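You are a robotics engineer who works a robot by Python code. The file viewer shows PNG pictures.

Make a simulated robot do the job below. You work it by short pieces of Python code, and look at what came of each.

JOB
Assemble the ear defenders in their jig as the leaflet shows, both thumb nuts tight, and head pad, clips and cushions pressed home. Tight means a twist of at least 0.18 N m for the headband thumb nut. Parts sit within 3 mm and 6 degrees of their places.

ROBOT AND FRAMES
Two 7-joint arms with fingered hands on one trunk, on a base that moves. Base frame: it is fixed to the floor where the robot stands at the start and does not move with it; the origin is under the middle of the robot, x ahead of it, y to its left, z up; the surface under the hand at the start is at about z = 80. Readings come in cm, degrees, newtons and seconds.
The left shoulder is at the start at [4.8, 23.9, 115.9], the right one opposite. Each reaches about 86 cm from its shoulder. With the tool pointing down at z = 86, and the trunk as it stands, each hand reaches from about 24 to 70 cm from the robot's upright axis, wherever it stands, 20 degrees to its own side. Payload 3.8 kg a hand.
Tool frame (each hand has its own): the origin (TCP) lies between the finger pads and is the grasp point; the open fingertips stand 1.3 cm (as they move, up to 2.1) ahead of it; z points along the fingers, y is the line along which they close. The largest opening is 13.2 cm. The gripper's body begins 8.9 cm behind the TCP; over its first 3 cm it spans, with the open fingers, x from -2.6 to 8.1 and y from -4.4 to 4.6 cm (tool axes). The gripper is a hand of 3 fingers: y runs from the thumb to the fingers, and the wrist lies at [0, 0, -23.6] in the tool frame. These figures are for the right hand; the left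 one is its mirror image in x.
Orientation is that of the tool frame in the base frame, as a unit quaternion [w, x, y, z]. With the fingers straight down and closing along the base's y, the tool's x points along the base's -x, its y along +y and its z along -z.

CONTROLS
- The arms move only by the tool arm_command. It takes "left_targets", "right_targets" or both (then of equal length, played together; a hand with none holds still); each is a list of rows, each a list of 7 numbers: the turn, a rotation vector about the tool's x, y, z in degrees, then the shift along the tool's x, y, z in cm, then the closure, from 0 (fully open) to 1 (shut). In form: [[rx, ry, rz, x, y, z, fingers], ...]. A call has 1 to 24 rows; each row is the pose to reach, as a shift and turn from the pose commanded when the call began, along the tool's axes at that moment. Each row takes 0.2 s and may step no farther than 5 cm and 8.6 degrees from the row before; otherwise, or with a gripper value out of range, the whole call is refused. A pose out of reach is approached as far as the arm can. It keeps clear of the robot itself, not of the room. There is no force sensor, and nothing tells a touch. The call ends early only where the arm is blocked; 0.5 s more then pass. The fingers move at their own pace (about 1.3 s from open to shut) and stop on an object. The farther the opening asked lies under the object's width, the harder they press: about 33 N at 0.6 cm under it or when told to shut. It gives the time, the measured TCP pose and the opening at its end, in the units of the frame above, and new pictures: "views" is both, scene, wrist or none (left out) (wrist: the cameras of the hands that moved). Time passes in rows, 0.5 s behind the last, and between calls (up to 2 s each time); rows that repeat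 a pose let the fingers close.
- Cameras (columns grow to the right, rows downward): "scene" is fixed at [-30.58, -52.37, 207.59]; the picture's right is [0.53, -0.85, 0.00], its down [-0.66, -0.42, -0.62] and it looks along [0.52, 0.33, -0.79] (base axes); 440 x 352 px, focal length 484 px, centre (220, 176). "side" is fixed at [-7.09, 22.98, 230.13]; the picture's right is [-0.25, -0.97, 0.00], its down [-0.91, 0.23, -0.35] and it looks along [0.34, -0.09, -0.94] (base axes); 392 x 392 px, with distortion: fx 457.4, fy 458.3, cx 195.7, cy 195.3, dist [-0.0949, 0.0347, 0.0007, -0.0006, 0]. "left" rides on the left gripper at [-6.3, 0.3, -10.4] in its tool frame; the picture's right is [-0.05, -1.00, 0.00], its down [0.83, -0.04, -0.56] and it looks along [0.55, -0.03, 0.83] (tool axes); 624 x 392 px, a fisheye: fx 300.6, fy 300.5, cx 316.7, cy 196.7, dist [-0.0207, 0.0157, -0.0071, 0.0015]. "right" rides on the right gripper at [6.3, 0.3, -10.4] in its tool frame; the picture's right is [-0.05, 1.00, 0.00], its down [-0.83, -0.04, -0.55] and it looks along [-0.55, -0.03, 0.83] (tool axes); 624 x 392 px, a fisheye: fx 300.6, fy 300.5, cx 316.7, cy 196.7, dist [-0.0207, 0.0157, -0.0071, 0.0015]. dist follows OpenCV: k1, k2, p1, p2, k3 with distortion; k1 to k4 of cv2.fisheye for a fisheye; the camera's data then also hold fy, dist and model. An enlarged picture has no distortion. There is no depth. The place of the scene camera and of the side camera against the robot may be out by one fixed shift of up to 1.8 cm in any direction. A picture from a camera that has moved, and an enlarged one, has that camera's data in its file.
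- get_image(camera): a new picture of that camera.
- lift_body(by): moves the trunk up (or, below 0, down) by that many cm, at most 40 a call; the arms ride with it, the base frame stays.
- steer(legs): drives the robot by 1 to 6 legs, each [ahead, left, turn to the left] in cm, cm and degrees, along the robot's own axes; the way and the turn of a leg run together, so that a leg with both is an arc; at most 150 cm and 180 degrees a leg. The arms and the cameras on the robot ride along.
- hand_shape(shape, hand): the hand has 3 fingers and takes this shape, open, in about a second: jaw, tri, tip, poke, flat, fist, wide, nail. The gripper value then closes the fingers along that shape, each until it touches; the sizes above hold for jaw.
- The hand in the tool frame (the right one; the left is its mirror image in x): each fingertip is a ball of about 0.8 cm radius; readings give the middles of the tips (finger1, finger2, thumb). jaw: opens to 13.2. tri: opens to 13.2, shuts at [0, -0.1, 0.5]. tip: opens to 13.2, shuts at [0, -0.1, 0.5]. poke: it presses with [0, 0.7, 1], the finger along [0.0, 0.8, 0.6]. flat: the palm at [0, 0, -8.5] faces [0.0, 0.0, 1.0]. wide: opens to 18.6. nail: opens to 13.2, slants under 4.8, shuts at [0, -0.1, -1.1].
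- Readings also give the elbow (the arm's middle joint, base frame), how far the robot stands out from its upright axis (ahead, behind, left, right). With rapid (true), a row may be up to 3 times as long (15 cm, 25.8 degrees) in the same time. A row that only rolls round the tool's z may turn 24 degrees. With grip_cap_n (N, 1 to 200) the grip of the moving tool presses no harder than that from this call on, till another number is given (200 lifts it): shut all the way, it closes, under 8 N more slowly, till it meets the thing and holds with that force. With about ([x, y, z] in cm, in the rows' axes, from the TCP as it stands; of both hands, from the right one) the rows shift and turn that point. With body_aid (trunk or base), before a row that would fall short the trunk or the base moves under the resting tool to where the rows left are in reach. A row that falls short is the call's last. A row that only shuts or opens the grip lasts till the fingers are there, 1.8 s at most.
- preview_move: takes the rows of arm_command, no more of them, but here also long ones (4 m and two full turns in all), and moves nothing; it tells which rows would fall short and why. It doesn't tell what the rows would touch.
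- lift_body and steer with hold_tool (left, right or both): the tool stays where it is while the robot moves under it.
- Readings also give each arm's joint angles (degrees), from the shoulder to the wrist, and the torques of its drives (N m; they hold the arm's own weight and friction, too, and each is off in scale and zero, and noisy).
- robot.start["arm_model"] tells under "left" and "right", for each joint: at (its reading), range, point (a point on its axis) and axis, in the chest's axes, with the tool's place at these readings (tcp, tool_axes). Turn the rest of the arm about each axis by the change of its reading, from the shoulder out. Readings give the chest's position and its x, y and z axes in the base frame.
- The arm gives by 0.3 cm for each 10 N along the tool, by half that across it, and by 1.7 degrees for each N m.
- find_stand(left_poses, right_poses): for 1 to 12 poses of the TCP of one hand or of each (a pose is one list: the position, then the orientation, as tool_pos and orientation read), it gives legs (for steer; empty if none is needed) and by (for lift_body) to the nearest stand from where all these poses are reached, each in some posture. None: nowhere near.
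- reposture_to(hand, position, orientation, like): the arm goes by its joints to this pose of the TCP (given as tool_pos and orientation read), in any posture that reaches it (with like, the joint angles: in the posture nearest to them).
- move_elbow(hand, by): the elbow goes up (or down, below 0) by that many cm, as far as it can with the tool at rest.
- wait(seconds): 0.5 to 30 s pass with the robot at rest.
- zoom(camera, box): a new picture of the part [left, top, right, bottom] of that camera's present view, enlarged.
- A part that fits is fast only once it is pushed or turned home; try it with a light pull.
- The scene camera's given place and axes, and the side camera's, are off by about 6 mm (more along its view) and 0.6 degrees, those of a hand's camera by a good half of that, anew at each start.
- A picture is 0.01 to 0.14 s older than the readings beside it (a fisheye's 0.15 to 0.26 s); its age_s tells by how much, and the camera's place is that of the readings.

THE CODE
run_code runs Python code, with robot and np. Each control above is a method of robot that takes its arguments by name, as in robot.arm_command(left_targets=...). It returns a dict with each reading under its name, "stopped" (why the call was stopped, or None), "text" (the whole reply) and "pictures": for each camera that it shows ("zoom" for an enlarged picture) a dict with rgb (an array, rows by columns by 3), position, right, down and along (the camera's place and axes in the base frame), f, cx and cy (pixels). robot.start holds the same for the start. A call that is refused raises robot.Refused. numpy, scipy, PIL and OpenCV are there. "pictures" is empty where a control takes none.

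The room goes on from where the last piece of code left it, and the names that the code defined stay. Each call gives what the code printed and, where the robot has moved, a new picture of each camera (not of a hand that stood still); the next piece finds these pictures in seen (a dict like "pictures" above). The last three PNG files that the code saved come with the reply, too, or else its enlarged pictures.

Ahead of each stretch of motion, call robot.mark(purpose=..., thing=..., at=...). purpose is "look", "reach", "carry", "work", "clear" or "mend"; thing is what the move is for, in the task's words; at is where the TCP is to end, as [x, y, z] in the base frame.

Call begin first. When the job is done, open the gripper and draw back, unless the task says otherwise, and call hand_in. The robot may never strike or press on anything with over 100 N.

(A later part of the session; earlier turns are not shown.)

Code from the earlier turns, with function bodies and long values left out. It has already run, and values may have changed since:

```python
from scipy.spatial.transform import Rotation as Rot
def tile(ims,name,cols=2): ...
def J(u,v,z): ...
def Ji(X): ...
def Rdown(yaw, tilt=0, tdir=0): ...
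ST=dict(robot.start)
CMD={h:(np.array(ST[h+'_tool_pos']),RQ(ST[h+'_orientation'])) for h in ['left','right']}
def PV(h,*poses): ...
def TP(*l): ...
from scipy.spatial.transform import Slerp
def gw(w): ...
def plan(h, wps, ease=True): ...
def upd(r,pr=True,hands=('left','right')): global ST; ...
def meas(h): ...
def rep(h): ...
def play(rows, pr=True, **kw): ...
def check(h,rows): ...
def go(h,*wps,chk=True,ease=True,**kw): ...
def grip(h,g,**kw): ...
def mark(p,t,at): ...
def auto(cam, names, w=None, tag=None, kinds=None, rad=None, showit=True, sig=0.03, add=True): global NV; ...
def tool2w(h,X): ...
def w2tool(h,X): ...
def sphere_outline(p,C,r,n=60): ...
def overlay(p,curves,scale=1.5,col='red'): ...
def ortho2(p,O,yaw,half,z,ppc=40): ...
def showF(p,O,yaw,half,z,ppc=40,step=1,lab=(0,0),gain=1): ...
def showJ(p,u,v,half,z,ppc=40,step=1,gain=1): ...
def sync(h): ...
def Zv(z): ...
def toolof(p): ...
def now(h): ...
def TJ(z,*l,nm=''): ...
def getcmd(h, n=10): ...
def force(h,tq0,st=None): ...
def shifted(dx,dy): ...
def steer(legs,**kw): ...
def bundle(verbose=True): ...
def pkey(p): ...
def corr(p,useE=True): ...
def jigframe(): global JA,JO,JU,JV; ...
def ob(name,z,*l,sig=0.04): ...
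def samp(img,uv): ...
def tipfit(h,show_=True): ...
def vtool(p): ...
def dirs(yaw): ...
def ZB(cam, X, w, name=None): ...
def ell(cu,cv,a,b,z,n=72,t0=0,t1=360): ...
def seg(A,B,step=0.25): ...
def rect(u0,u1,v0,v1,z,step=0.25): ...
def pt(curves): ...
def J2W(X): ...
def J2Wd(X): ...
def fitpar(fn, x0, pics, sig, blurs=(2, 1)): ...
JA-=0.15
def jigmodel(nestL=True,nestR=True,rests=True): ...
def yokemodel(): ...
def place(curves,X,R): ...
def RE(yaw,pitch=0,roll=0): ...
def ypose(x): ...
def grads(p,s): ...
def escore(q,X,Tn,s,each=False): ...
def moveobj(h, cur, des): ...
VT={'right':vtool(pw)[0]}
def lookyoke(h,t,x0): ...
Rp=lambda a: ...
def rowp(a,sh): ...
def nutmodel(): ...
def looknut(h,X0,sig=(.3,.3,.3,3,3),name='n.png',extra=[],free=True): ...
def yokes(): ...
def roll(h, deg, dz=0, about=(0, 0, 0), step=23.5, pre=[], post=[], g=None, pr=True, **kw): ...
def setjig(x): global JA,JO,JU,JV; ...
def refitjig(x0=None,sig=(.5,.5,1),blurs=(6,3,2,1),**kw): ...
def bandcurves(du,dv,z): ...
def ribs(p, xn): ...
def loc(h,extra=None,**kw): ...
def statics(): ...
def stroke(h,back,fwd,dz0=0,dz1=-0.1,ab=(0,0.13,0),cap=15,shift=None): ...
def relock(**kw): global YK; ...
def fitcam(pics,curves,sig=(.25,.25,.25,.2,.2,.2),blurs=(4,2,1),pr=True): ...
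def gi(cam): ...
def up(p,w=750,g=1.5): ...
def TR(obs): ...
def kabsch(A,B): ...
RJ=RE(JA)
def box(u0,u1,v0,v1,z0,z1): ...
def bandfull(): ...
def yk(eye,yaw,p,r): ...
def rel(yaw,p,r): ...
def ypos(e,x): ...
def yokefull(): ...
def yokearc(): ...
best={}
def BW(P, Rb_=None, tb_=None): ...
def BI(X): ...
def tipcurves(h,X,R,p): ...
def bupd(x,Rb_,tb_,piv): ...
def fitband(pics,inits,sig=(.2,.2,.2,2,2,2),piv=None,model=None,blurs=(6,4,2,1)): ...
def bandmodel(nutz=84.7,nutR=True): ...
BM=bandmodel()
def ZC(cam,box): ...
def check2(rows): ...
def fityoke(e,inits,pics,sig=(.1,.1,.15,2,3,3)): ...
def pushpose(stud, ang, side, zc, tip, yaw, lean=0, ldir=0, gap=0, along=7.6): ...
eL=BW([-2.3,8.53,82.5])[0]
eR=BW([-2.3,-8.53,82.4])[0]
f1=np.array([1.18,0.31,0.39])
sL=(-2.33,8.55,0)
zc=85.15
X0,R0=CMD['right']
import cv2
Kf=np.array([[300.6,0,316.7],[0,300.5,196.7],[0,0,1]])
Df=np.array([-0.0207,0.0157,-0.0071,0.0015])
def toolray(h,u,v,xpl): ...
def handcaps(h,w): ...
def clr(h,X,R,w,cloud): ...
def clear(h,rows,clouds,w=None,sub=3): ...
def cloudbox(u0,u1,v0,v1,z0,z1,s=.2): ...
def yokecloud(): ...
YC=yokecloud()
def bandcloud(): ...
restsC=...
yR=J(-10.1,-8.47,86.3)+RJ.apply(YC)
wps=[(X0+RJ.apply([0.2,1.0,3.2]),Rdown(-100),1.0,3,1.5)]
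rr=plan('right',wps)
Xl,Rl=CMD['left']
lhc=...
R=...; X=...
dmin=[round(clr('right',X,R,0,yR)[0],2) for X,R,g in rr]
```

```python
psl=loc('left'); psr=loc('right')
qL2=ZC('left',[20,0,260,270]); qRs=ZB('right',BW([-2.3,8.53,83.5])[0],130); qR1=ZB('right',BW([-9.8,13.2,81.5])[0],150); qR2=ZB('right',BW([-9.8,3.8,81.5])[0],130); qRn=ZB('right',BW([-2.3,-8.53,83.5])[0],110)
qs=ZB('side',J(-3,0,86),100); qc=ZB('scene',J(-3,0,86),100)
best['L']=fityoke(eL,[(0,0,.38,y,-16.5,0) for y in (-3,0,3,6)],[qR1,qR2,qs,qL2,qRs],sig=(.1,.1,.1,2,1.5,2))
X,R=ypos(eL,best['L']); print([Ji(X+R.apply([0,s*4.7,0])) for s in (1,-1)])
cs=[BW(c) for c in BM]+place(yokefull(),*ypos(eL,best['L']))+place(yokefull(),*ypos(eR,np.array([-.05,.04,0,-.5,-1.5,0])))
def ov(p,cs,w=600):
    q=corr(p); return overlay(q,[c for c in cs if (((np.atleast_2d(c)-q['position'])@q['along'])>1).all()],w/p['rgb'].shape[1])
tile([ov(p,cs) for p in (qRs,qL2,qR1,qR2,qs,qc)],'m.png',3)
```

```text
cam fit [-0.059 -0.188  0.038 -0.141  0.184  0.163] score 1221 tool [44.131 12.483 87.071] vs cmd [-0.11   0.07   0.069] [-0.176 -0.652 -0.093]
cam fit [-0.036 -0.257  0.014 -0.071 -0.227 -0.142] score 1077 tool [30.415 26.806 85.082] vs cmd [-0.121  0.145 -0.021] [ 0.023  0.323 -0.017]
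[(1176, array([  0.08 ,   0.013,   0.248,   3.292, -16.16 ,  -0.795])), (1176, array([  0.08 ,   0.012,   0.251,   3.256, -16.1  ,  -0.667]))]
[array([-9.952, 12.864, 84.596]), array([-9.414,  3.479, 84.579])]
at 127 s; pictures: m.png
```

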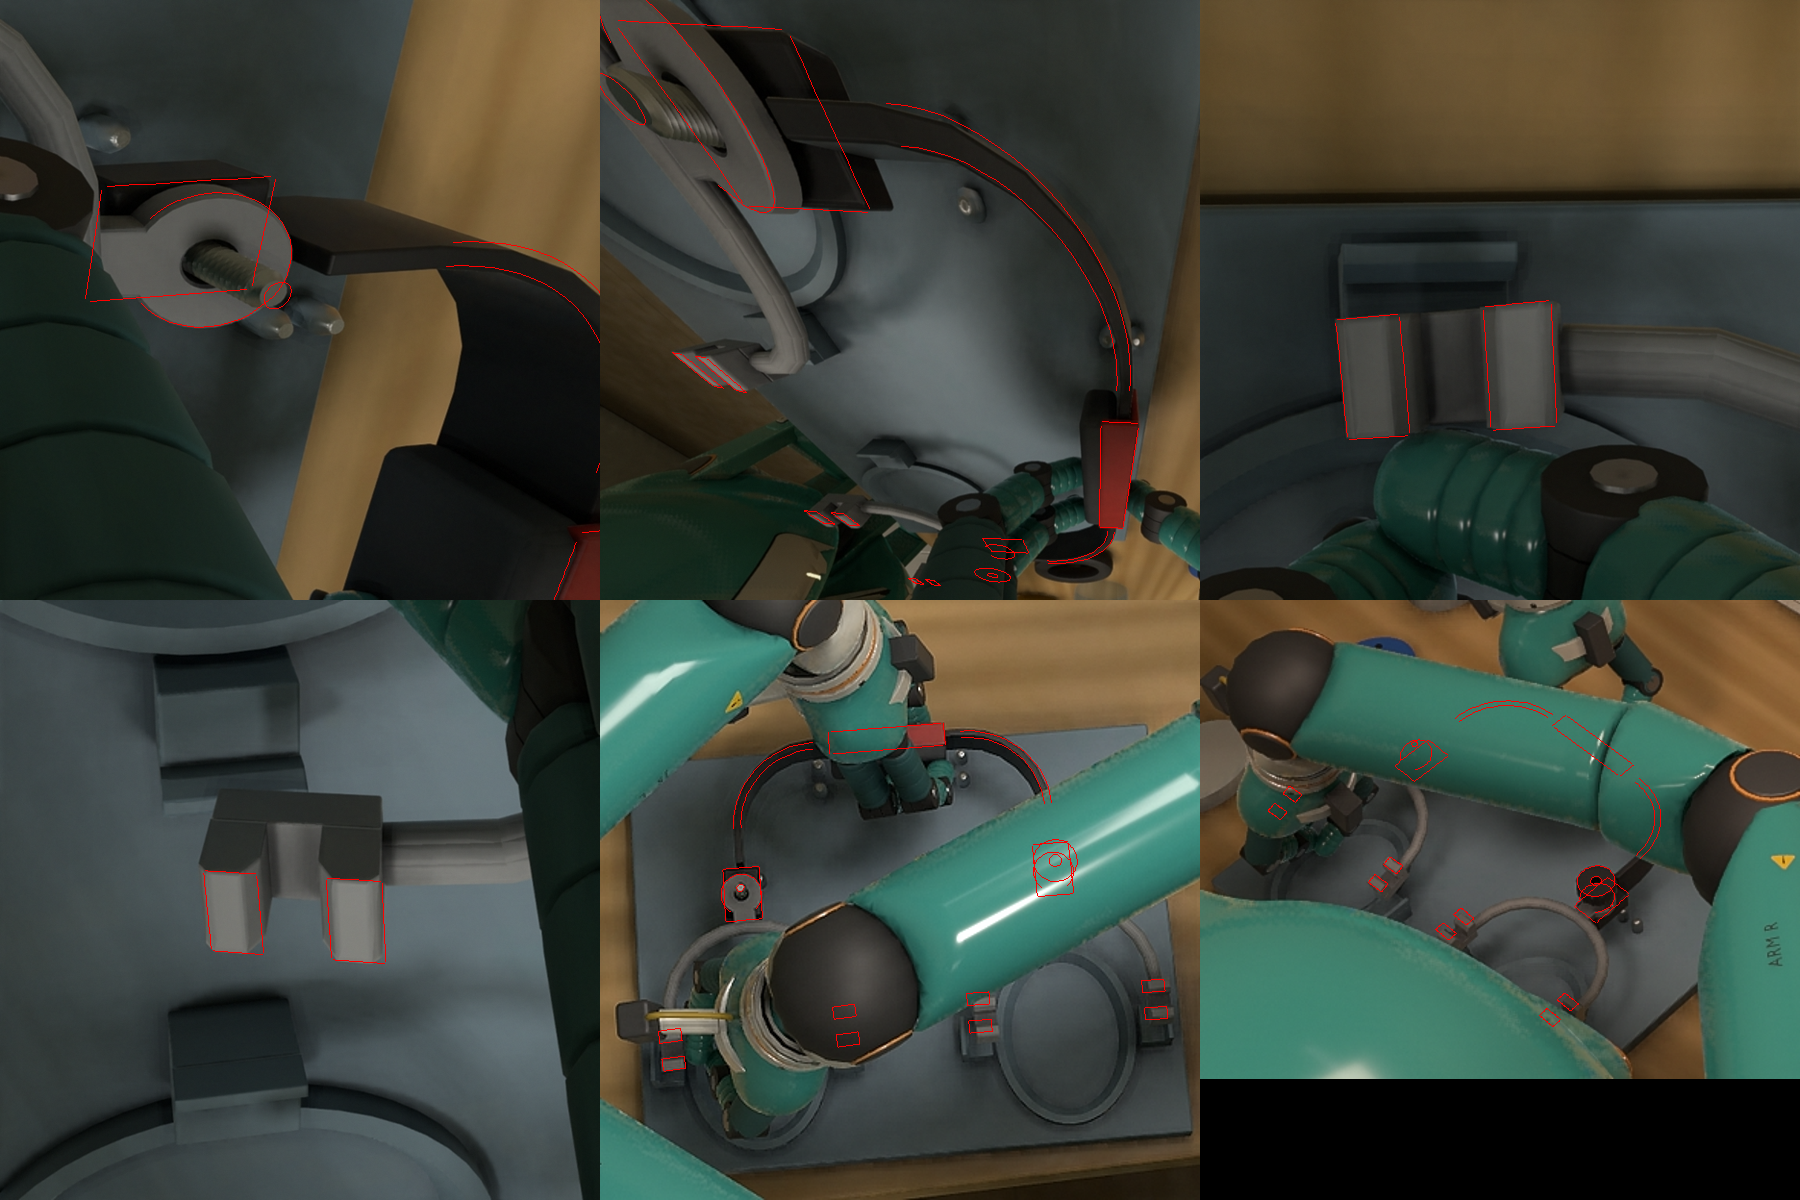

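```python
X0,R0=CMD['right']
go('right',(X0+RJ.apply([0.1,0.37,0]),R0,1.0,0.2),ease=False)
```

```text
2 rows; every row is in reach
t=127.7 right at [30.71 27.04 85.02] d=[ 0.013  0.031 -0.083] dR=[-0.119  0.089 -0.062] w=0.0 elbow=[30.64, -9.44, 109.37] v=-25.4
   q=[98.5, -11.5, -76.8, 72.1, 62.6, -72.8, 113.0] tq=[13.94, 2.05, 4.35, 2.5, -0.19, 0.27, -0.03]
   tips=[[1.18, 0.31, 0.39], [-1.2, 0.16, 0.37], [0.01, -0.46, 0.2]]
at 128 s; pictures: scene, right, side
```

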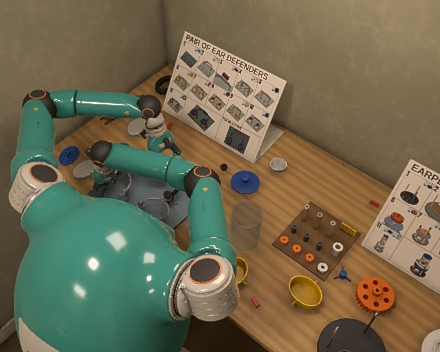

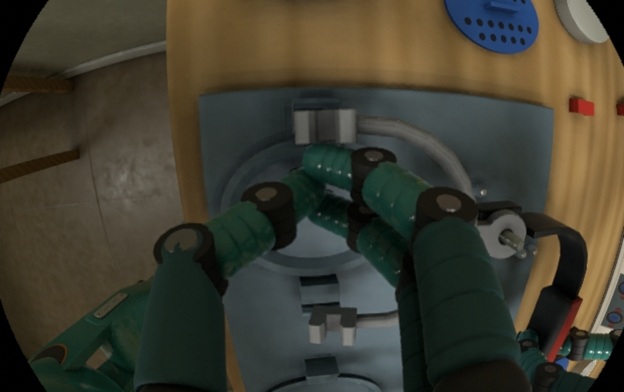

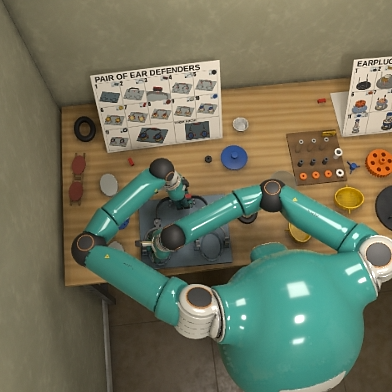

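```python
psr=loc('right')
qL2=ZC('left',[20,0,260,270]); qRs=ZB('right',BW([-2.3,8.53,83.5])[0],130); qR1=ZB('right',BW([-9.8,13.2,81.5])[0],150); qR2=ZB('right',BW([-9.8,3.8,81.5])[0],130)
qs=ZB('side',J(-10,-8.5,86),65); qc=ZB('scene',J(-6,-6,86),73); qs2=ZB('side',J(2,3,86),70)
best['L']=fityoke(eL,[(0.08,0,.25,y,-16.2,0) for y in (-1,1)],[qR1,qR2,qL2,qRs],sig=(.1,.1,.1,2,1,1))
X,R=ypos(eL,best['L']); print([Ji(X+R.apply([0,s*4.7,0])) for s in (1,-1)])
best['R']=fityoke(eR,[(0,0,0,y,-1.5,0) for y in (-1,1)],[qs,qc,qL2],sig=(.1,.1,.1,2,1,1))
X,R=ypos(eR,best['R']); print([Ji(X+R.apply([0,s*4.7,0])) for s in (1,-1)])
cs=[BW(c) for c in BM]+place(yokefull(),*ypos(eL,best['L']))+place(yokefull(),*ypos(eR,best['R']))+jigmodel()+[J(u,v,82.27) for u,v in [(5.8+a_,b_) for a_ in(.69,-.69) for b_ in (4.11,-4.11)]+[(0,b_+a_) for a_ in(.66,-.66) for b_ in (8.53,-8.53)]]
tile([ov(p,cs,750) for p in (qs,qc,qs2,qR2)],'m.png',2)
```

```text
cam fit [-0.07  -0.173 -0.097 -0.069 -0.061 -0.016] score 1050 tool [30.499 27.041 85.148] vs cmd [-0.198  0.032  0.045] [-0.189  0.222  0.034]
[(661, array([  0.014,   0.015,   0.274,   1.409, -16.443,  -0.224])), (659, array([  0.011,   0.014,   0.275,   1.335, -16.321,   0.026]))]
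[array([-9.876, 13.106, 84.636]), array([-9.62 ,  3.71 , 84.527])]
[(1071, array([-0.21 , -0.003,  0.044,  1.703, -2.102, -0.836])), (1057, array([-0.295,  0.101,  0.206,  1.953, -2.2  ,  1.647]))]
[array([-10.378,  -4.084,  85.897]), array([-10.069, -13.479,  85.89 ])]
at 128 s; pictures: m.png
```

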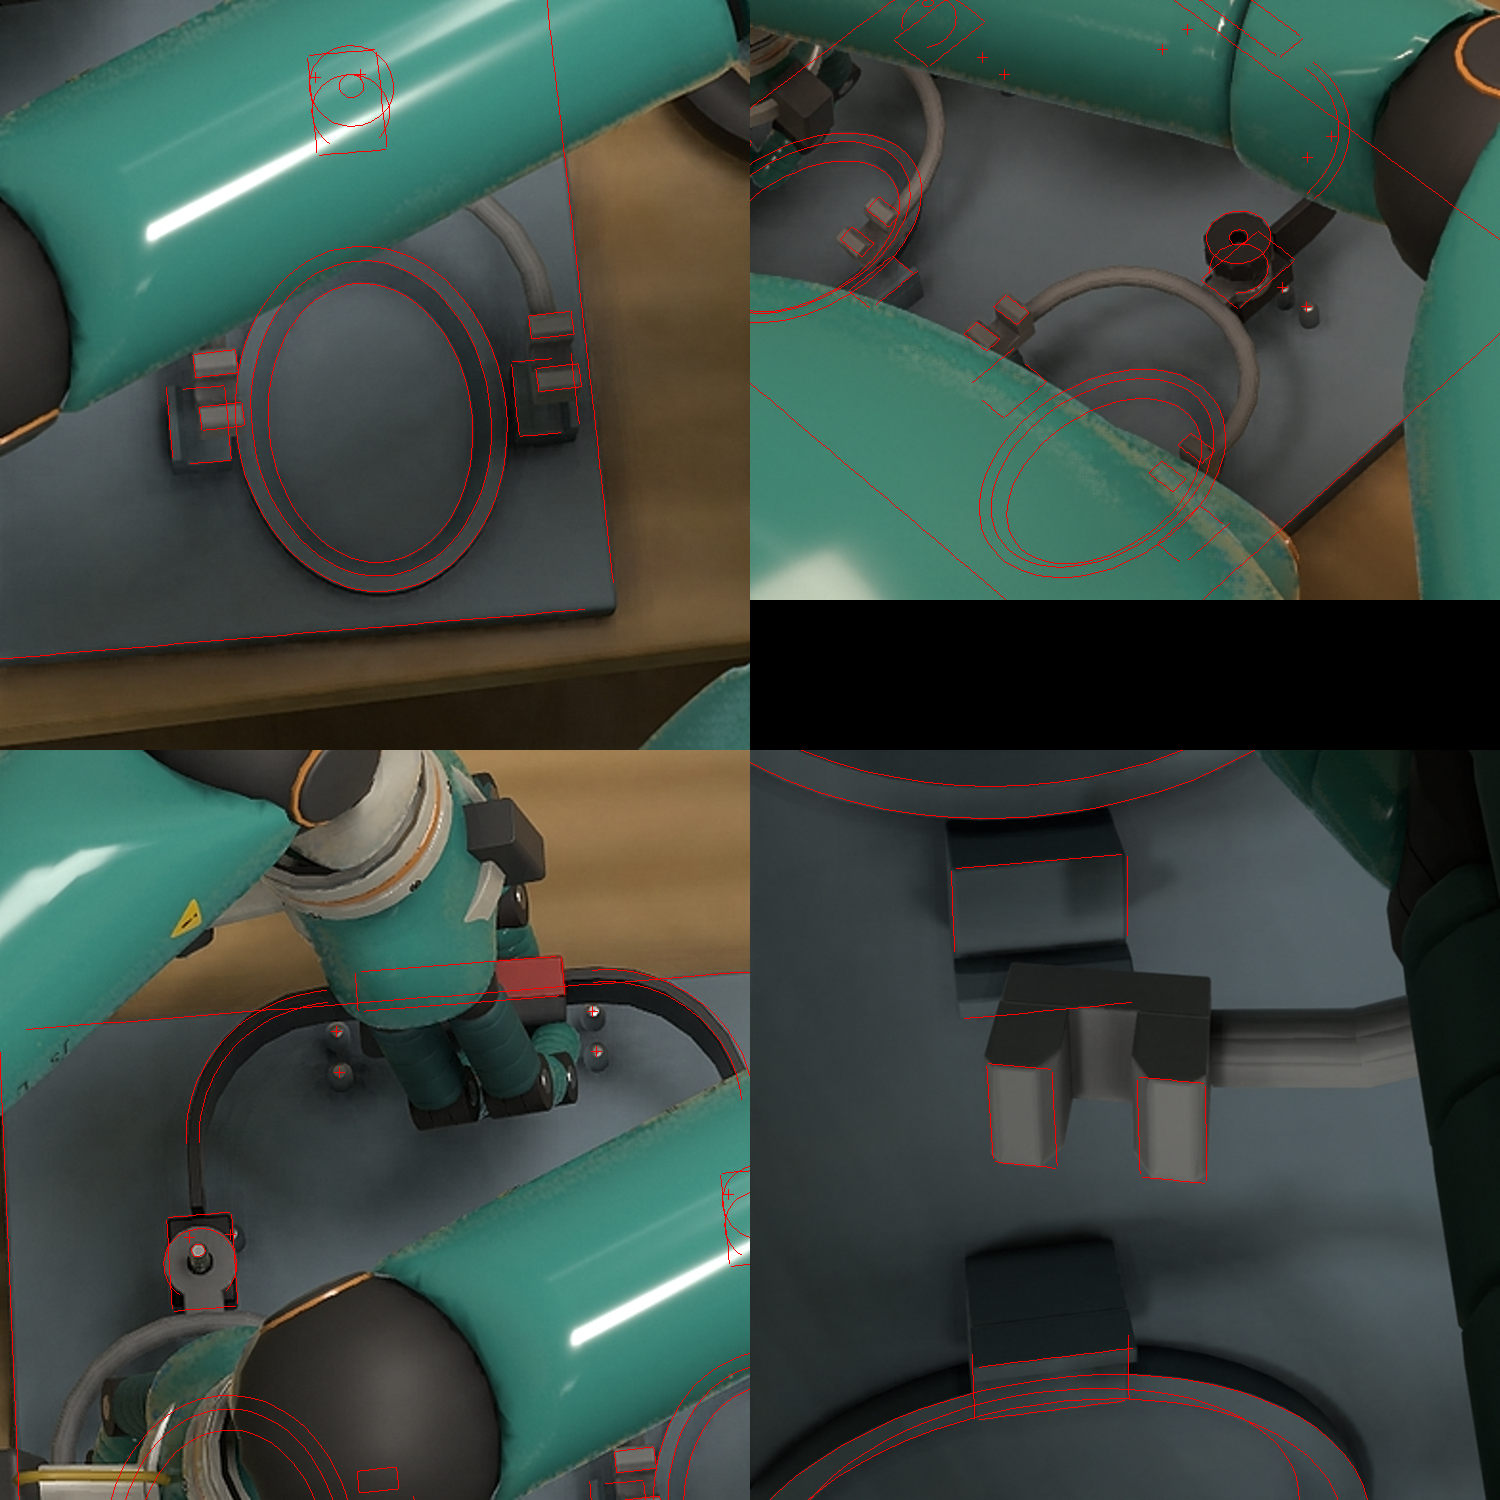

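```python
Pm=BW([5.3,0,83])[0]
Rb_=RJ*Rot.from_euler('ZYX',[0.21,-0.37,0.8],degrees=True)*RJ.inv()
X1,R1=moveobj('left',(Pm,Rb_),(J(5.3,0.03,83+2.6),RE(-0.42)))
X2,R2=moveobj('left',(Pm,Rb_),(J(5.3,0.03,83+0.45),RE(-0.42)))
XL0,RL0=CMD['left']; print(X2-XL0)
rl=[(XL0,RL0,1.0)]*2+plan('left',[(X1,R1,1.0,0.5,0),(X2,R2,1.0,0.3)])
X0,R0=CMD['right']
YAW0=JA+60
Xh=J(-2.3,-8.53,87.6)-Rdown(YAW0).apply([-0.05,0.12,0])
rr=plan('right',[(X0+RJ.apply([0,-1.2,4.2]),R0,1.0,2.5,1.5),(J(-6,-3,90.2),Rdown(0),1.0,4,2),(Xh,Rdown(YAW0),gw(3.9),3)])
ok=check2({'left':rl,'right':rr})
o=clear('right',rr,dict(yokeR=yR,left=lhc))
print(len(rl),len(rr))
# free sector of a low grip round the nut
bc=J2W(bandcloud()); bc=bc[np.linalg.norm((bc-J(-2.3,-8.53,0))[:,:2],axis=1)>1.5]
for psi in (70,65,60,55,-15,-20,-25,-30):
    R=Rdown(JA+psi); X=J(-2.3,-8.53,84.55)-R.apply([-0.05,0.12,0]); print(psi,[np.round(clr('right',X,R,w,bc),2) for w in (2.2,3.4)])
```

```text
[-0.006 -0.027 -3.496]
21 rows; ['every row is in reach']
{'yokeR': (np.float64(-0.39), 'cap', 5, 'row', 21.0), 'left': (np.float64(4.26), 'cap', 6, 'row', 14.0)}
13 21
70 [array([-0.05, 10.  ]), array([ 0.1, 10. ])]
65 [array([ 0.08, 10.  ]), array([ 0.28, 10.  ])]
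60 [array([ 0.2, 10. ]), array([ 0.46, 10.  ])]
55 [array([ 0.33, 10.  ]), array([ 0.64, 10.  ])]
-15 [array([0.59, 5.  ]), array([1.13, 5.  ])]
-20 [array([0.45, 5.  ]), array([0.98, 5.  ])]
-25 [array([0.32, 5.  ]), array([0.82, 5.  ])]
-30 [array([0.18, 5.  ]), array([0.64, 5.  ])]
at 128 s; pictures: scene, side
```

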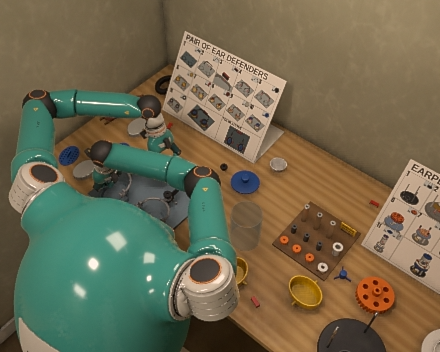

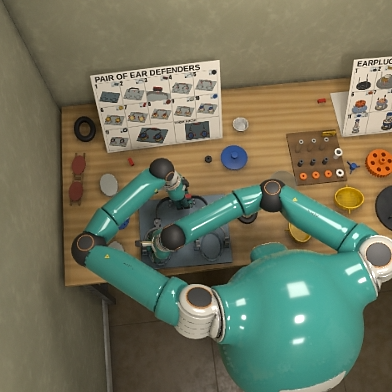

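```python
YAW0=JA+55
Xh=J(-2.3,-8.53,87.8)-Rdown(YAW0).apply([-0.05,0.12,0])
rr=plan('right',[(X0+RJ.apply([0,-1.2,4.2]),R0,1.0,2.5,1.5),(J(-6,-3,90.2),Rdown(-5),1.0,4,2),(Xh,Rdown(YAW0),gw(3.9),3)])
assert check2({'left':rl,'right':rr})
mark('mend','headband',X2)
tqL0=list(ST['left_joint torques'])
play({'left':rl,'right':rr})
print(force('left',tqL0))
Rb,tb=Rot.identity(),np.array([0,0,0.45])
```

```text
20 rows; ['every row is in reach']
t=132.1 left at [44.24 12.4  83.47] d=[ 0.006  0.013 -0.036] dR=[ 0.174 -0.023 -0.051] w=1.83 elbow=[27.45, 41.92, 111.06] v=24.7
   q=[73.1, 64.1, -66.3, 104.8, -87.1, 70.9, 42.3] tq=[13.11, 6.7, 7.19, 0.31, 0.03, -0.21, -0.15]
   tips=[[-1.16, 1.52, 0.54], [1.22, 1.56, 0.57], [-0.03, -1.7, 0.33]]
t=132.1 right at [35.46  6.64 87.87] d=[-0.042 -0.062  0.07 ] dR=[ 0.15  -0.062  0.296] w=3.67 elbow=[37.31, -23.06, 114.47] v=-37.7
   q=[101.1, 16.8, -79.2, 94.8, 85.4, -84.3, -36.4] tq=[15.7, 3.9, 4.84, 0.89, 0.13, 0.08, 0.03]
   tips=[[1.22, 2.77, 0.56], [-1.18, 2.61, 0.65], [0.04, -2.84, 0.43]]
[-1.144 -0.677 -0.085  0.008 -0.011  0.043]
at 132 s; pictures: scene, right, left, side
```

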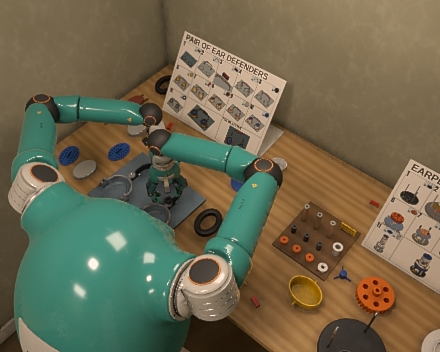

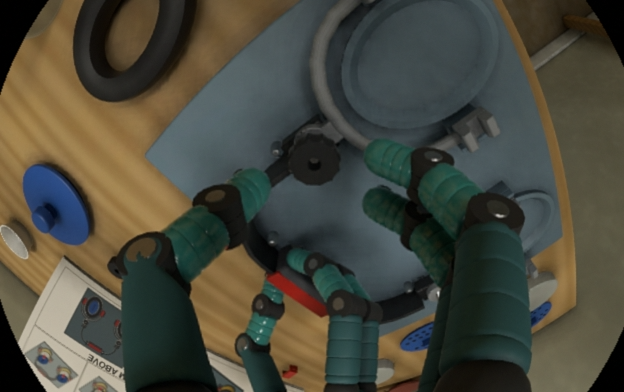

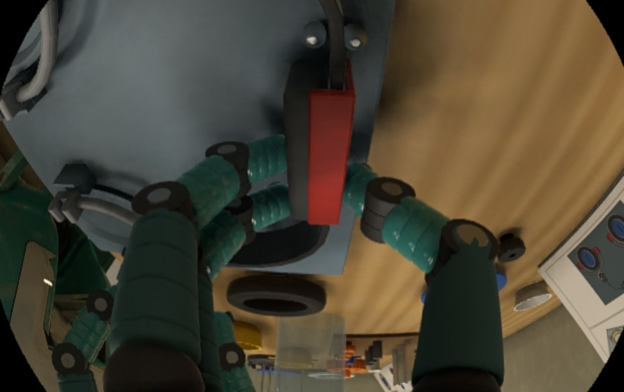

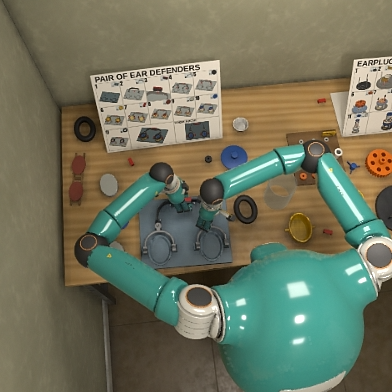

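```python
psl=loc('left'); psr=loc('right')
qL2=ZC('left',[20,0,260,270]); qRn=ZB('right',BW([-2.3,-8.53,83.5])[0],130)
qs=ZB('side',J(-7,8.5,82),60); qs2=ZB('side',J(-7,-8.5,82),60); qc=ZB('scene',J(-6,0,82),100); qL1=ZC('left',[230,0,430,200])
PIV=BW([5.3,-1.7,82.8])[0]
x,fn=fitband([qRn,qL2,qs,qc],[np.zeros(6)],sig=(.1,.1,.1,1,1,1),blurs=(4,2,1)); Rb,tb=bupd(x,Rb,tb,PIV); print((RJ.inv()*Rb*RJ).as_euler('ZYX',degrees=True))
print('stud',Ji(BW([-2.3,8.53,84.33])[0]),'nut',Ji(BW([-2.3,-8.53,84.7])[0]),'pad',Ji(BW([5.8,0,83.85])[0]))
seat=place(yokefull(),J(-10.1,8.53,82.4),RJ)+place(yokefull(),J(-10.1,-8.53,82.4),RJ)
tile([ov(p,[BW(c) for c in BM]+seat) for p in (qRn,qL2,qL1,qs,qs2,qc)],'m.png',3)
```

```text
cam fit [-0.027 -0.115  0.086  0.049  0.122  0.004] score 920 tool [44.187 12.477 83.495] vs cmd [-0.047  0.09  -0.012] [ 0.105 -0.262  0.033]
cam fit [ 0.429 -0.015  0.177 -0.021 -0.525  0.876] score 1398 tool [35.294  6.751 87.868] vs cmd [-0.209  0.049  0.068] [ 0.243 -0.047 -0.706]
[(np.float64(1502.9294258099162), array([ 0.042,  0.063, -0.052, -0.808,  0.37 ,  0.068]))]
[ 0.066  0.37  -0.808]
stud [-2.261  8.605 84.633] nut [-2.237 -8.448 85.243] pad [ 5.846  0.078 84.221]
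at 132 s; pictures: m.png
```

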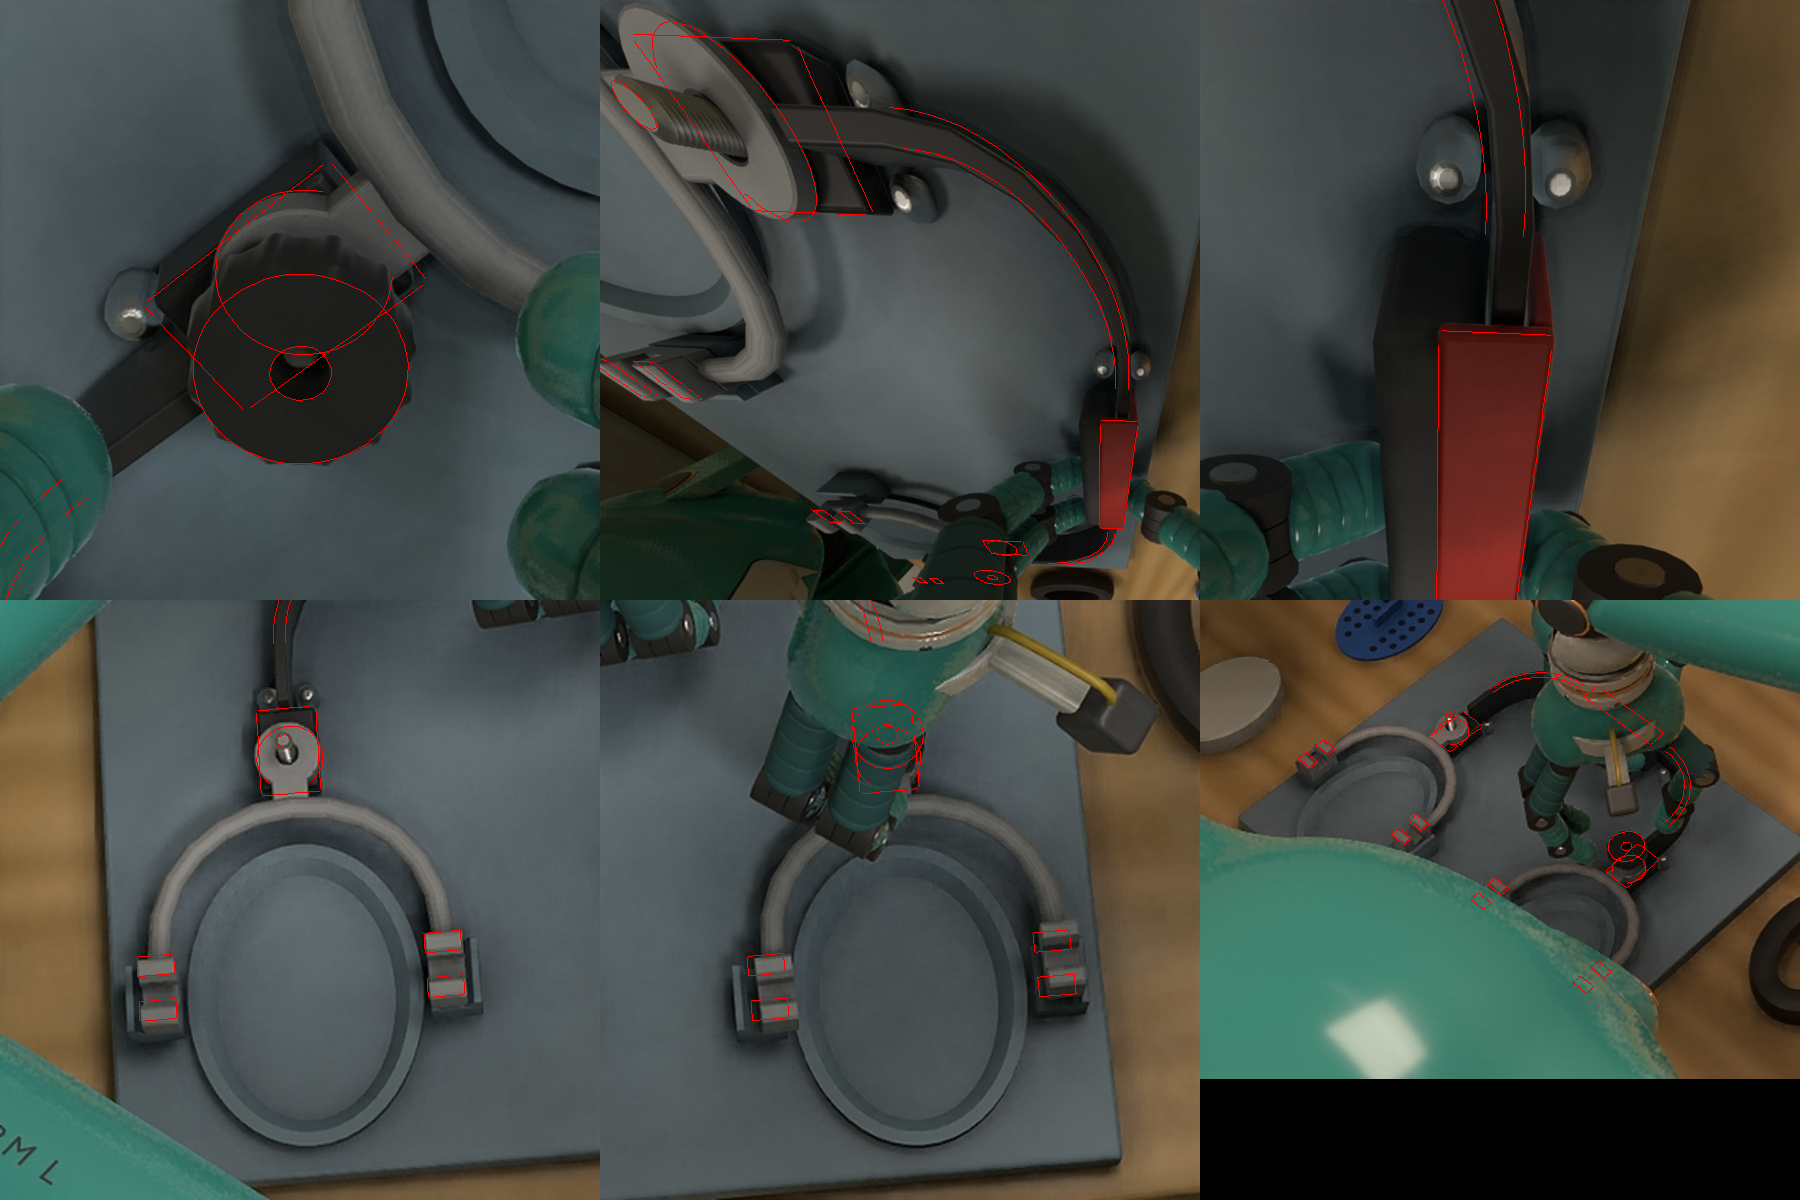

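```python
q1=ZC('right',[320,0,440,60]); q2=ZB('right',J(-10.1,-3.8,83),90); q3=ZB('side',J(-10.1,-13.2,83),20); q4=ZB('side',J(-10.1,-3.8,83),20)
eR=BW([-2.3,-8.53,82.4])[0]
best['R']=fityoke(eR,[(-.1,0,0,y,-1.5,r) for y in (0,1.5) for r in (0,-2)],[q2,q3,q4,qs2,qRn],sig=(.1,.1,.1,2,1.5,2))
X,R=ypos(eR,best['R']); print([Ji(X+R.apply([0,s*4.7,0])) for s in (1,-1)], [Ji(X+R.apply([a_,-5.31,0])) for a_ in (1.08,-1.08)])
cs=place(yokefull(),X,R)+jigmodel()
tile([ov(p,cs,700) for p in (q1,q2,q3,q4)],'m.png',2)
```

```text
[(1128, array([-0.257, -0.175, -0.056,  1.21 ,  1.046, -2.688])), (1121, array([-0.165, -0.074,  0.062,  1.683, -0.58 , -0.901]))]
[array([-10.332,  -4.177,  82.796]), array([-10.112, -13.557,  83.368])] [array([ -9.018, -14.142,  83.378]), array([-11.177, -14.189,  83.432])]
at 132 s; pictures: m.png
```

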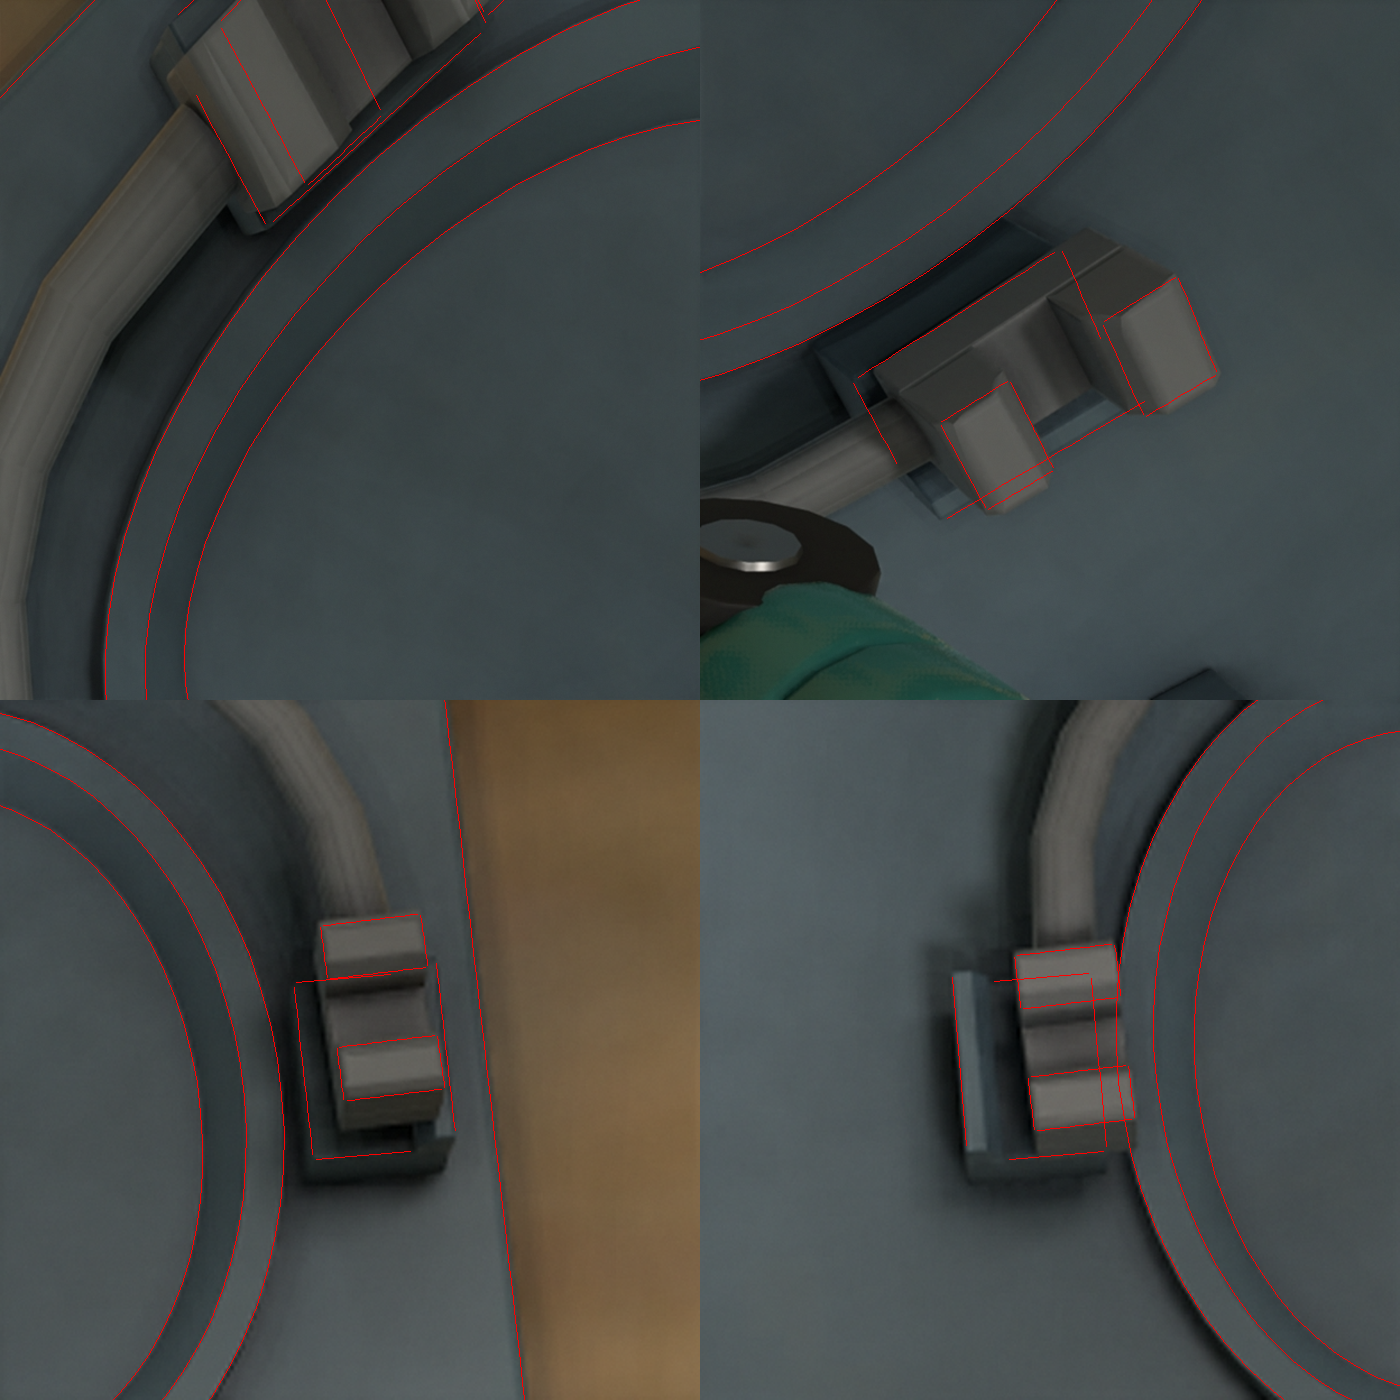

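```python
X0,R0=CMD['left']; tqL0=list(ST['left_joint torques'])
go('left',(X0+[0,0,-0.5],R0,1.0,0.17),ease=False)
print(force('left',tqL0))
Rb,tb=Rot.identity(),np.zeros(3)
```

```text
3 rows; every row is in reach
t=133.0 left at [44.17 12.42 83.05] d=[-0.064  0.033  0.044] dR=[ 0.086 -0.095 -0.037] w=1.83 elbow=[27.56, 41.76, 110.9] v=24.6
   q=[72.8, 63.8, -66.5, 104.6, -87.5, 70.5, 42.3] tq=[11.32, 5.61, 5.99, 1.39, 0.27, -0.19, -0.14]
   tips=[[-1.16, 1.52, 0.54], [1.22, 1.56, 0.57], [-0.03, -1.7, 0.33]]
[ 1.825  1.626  3.471  0.002  0.115 -0.04 ]
at 133 s; pictures: scene, left, side
```

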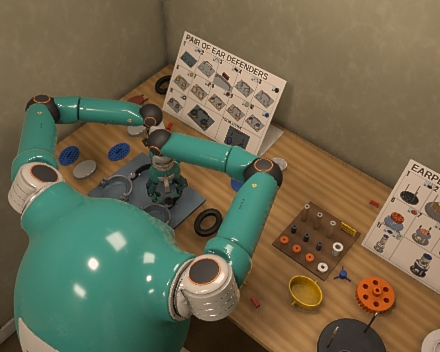

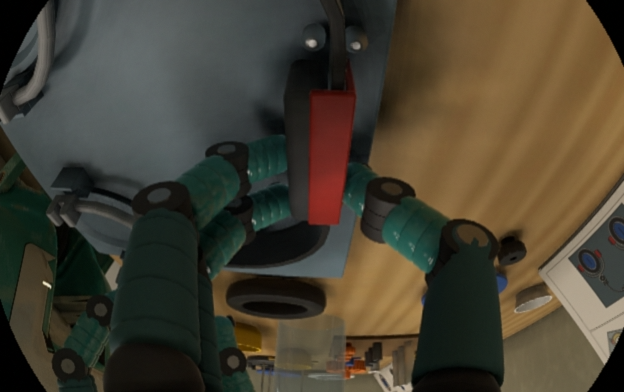

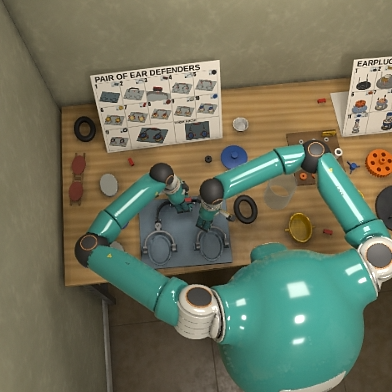

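```python
psl=loc('left'); psr=loc('right')
qL2=ZC('left',[20,0,260,270]); qRn=ZB('right',BW([-2.3,-8.53,83.5])[0],130)
qs=ZB('side',J(-7,8.5,82),60); qs2=ZB('side',J(-7,-8.5,82),60); qc=ZB('scene',J(-6,0,82),100)
q1=ZC('right',[320,0,440,60]); q2=ZB('right',J(-10.1,-3.8,83),90); q3=ZB('side',J(-10.1,-13.2,83),20); q4=ZB('side',J(-10.1,-3.8,83),20)
x,fn=fitband([qRn,qL2,qs,qc],[np.zeros(6)],sig=(.1,.1,.1,1,1,1),blurs=(4,2,1)); Rb,tb=bupd(x,Rb,tb,PIV); print((RJ.inv()*Rb*RJ).as_euler('ZYX',degrees=True))
print('stud',Ji(BW([-2.3,8.53,84.33])[0]),'nut',Ji(BW([-2.3,-8.53,84.7])[0]),'pad',Ji(BW([5.8,0,83.85])[0]))
eR=BW([-2.3,-8.53,82.4])[0]
best['R']=fityoke(eR,[(-.1,0,0,y,0,r) for y in (0,1.5) for r in (0,-2)],[q1,q2,q3,q4,qs2,qRn],sig=(.1,.1,.1,2,1.5,2))
X,R=ypos(eR,best['R']); print([Ji(X+R.apply([0,s*4.7,0])) for s in (1,-1)])
cs=place(yokefull(),X,R)+jigmodel()+[BW(c) for c in BM]
tile([ov(p,cs,600) for p in (q1,q2,q3,q4,qRn,qs)],'m.png',3)
```

```text
cam fit [-0.09   0.001  0.055  0.023  0.051  0.11 ] score 864 tool [44.177 12.443 83.201] vs cmd [-0.057  0.056  0.194] [ 0.067 -0.318 -0.055]
cam fit [ 0.016 -0.149  0.036  0.011 -0.041  0.098] score 1541 tool [35.398  6.635 87.831] vs cmd [-0.104 -0.068  0.031] [ 0.265 -0.052  0.031]
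[(np.float64(1509.7384880770858), array([ 0.065,  0.048,  0.106, -0.753,  1.242,  0.077]))]
[ 0.069  1.243 -0.752]
stud [-2.225  8.582 84.466] nut [-2.192 -8.472 85.06 ] pad [ 5.875  0.056 83.922]
[(1213, array([-0.135, -0.016, -0.028,  1.913,  0.083,  0.162])), (1213, array([-0.148, -0.054,  0.043,  1.743, -0.061, -0.408]))]
[array([-10.278,  -4.111,  82.87 ]), array([ -9.951, -13.505,  82.96 ])]
at 133 s; pictures: m.png
```

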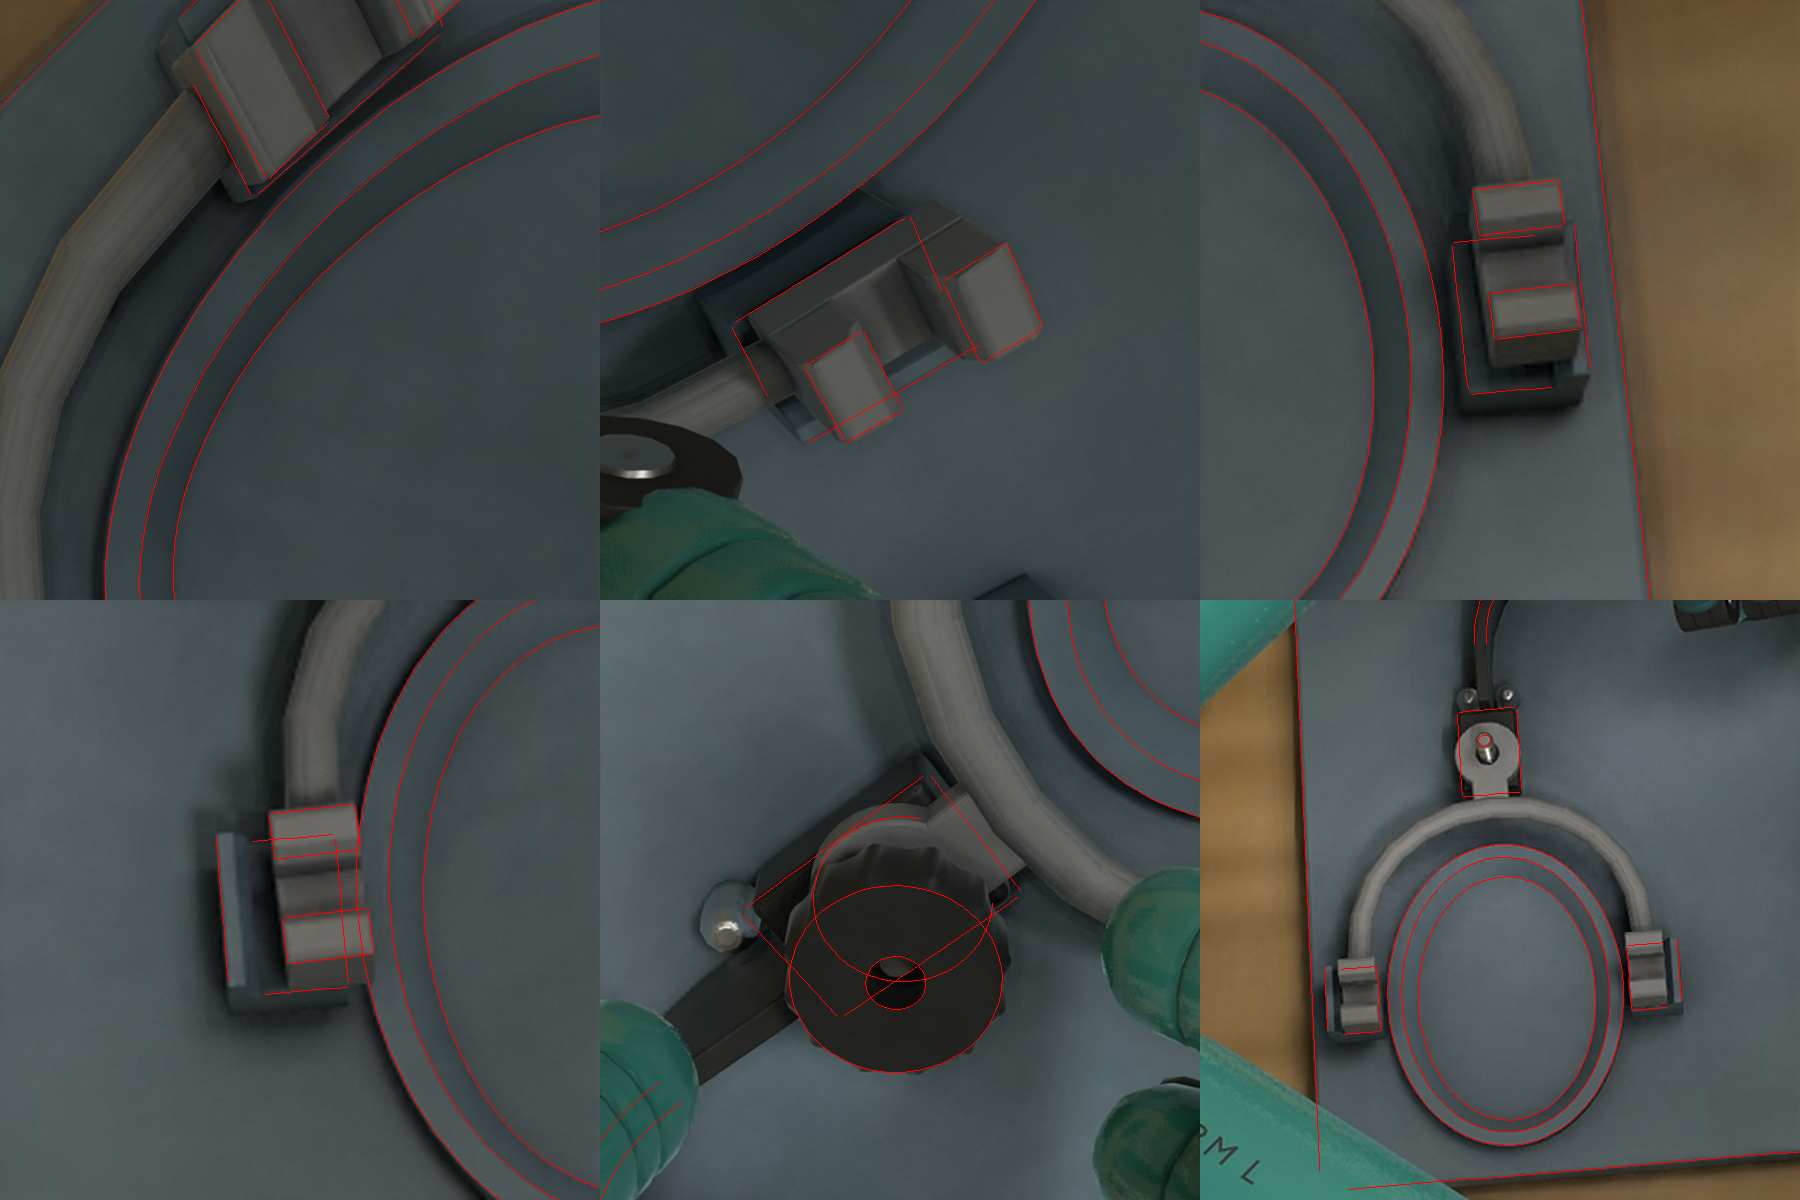

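```python
Xy,Ry=ypos(eR,best['R']); yRc=Xy+Ry.apply(YC)
X0,R0=CMD['right']; offR=VT['right']-X0
t2=np.array(ST['right_fingertips'][1])
Xc=J(-9.6,-5.7,84.05)-R0.apply(t2)
# slide along +v to the first touch
for dv in np.arange(0,0.5,0.01):
    d=clr('right',Xc+RJ.apply([0,dv,0]),R0,3.55,yRc)
    if d[0]<0: break
print(dv,d); Xt=Xc+RJ.apply([0,dv,0]); print(Ji(Xt))
rr=plan('right',[(Xt-offR+RJ.apply([0.6,-0.7,2.4]),R0,None,3,1.5),(Xt-offR+RJ.apply([0,-0.6,0]),R0,None,1.5,0.2),(Xt-offR+RJ.apply([0,0.33,0]),R0,None,0.3)])
check('right',rr); bc=BW(bandcloud()); print([round(clr('right',X+offR,R,3.55,yRc)[0],2) for X,R,g in rr]); o=clear('right',rr,dict(band=bc,left=lhc))
```

```text
0.11 (np.float64(-0.005008048135753174), 5)
[-8.139 -8.054 84.7  ]
8 rows; every row is in reach
[np.float64(3.0), np.float64(2.34), np.float64(1.24), np.float64(0.62), np.float64(0.3), np.float64(0.06), np.float64(-0.19), np.float64(-0.32)]
{'band': (np.float64(1.16), 'cap', 10, 'row', 1.7), 'left': (np.float64(6.01), 'cap', 8, 'row', 0.3)}
at 133 s; pictures: scene, side
```

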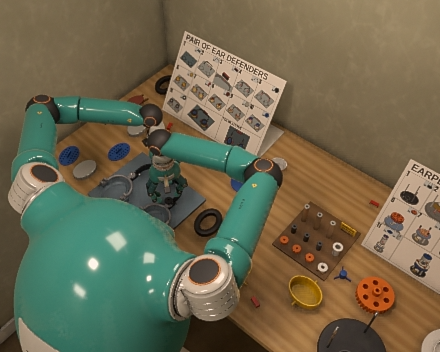

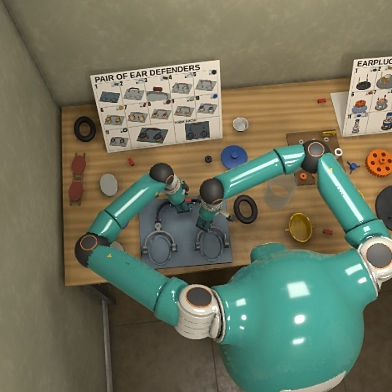

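```python
mark('mend','right yoke',Xt)
play({'right':rr})
```

```text
t=134.9 right at [29.93  8.57 84.71] d=[-0.005 -0.094  0.041] dR=[ 0.3   -0.123  0.04 ] w=3.67 elbow=[36.43, -20.27, 112.07] v=-35.1
   q=[99.0, 10.9, -82.1, 98.3, 81.1, -83.0, -27.0] tq=[15.82, 3.24, 5.1, 1.6, 0.15, 0.13, -0.04]
   tips=[[1.22, 2.77, 0.56], [-1.2, 2.64, 0.49], [0.04, -2.84, 0.43]]
at 135 s; pictures: scene, right, side
```

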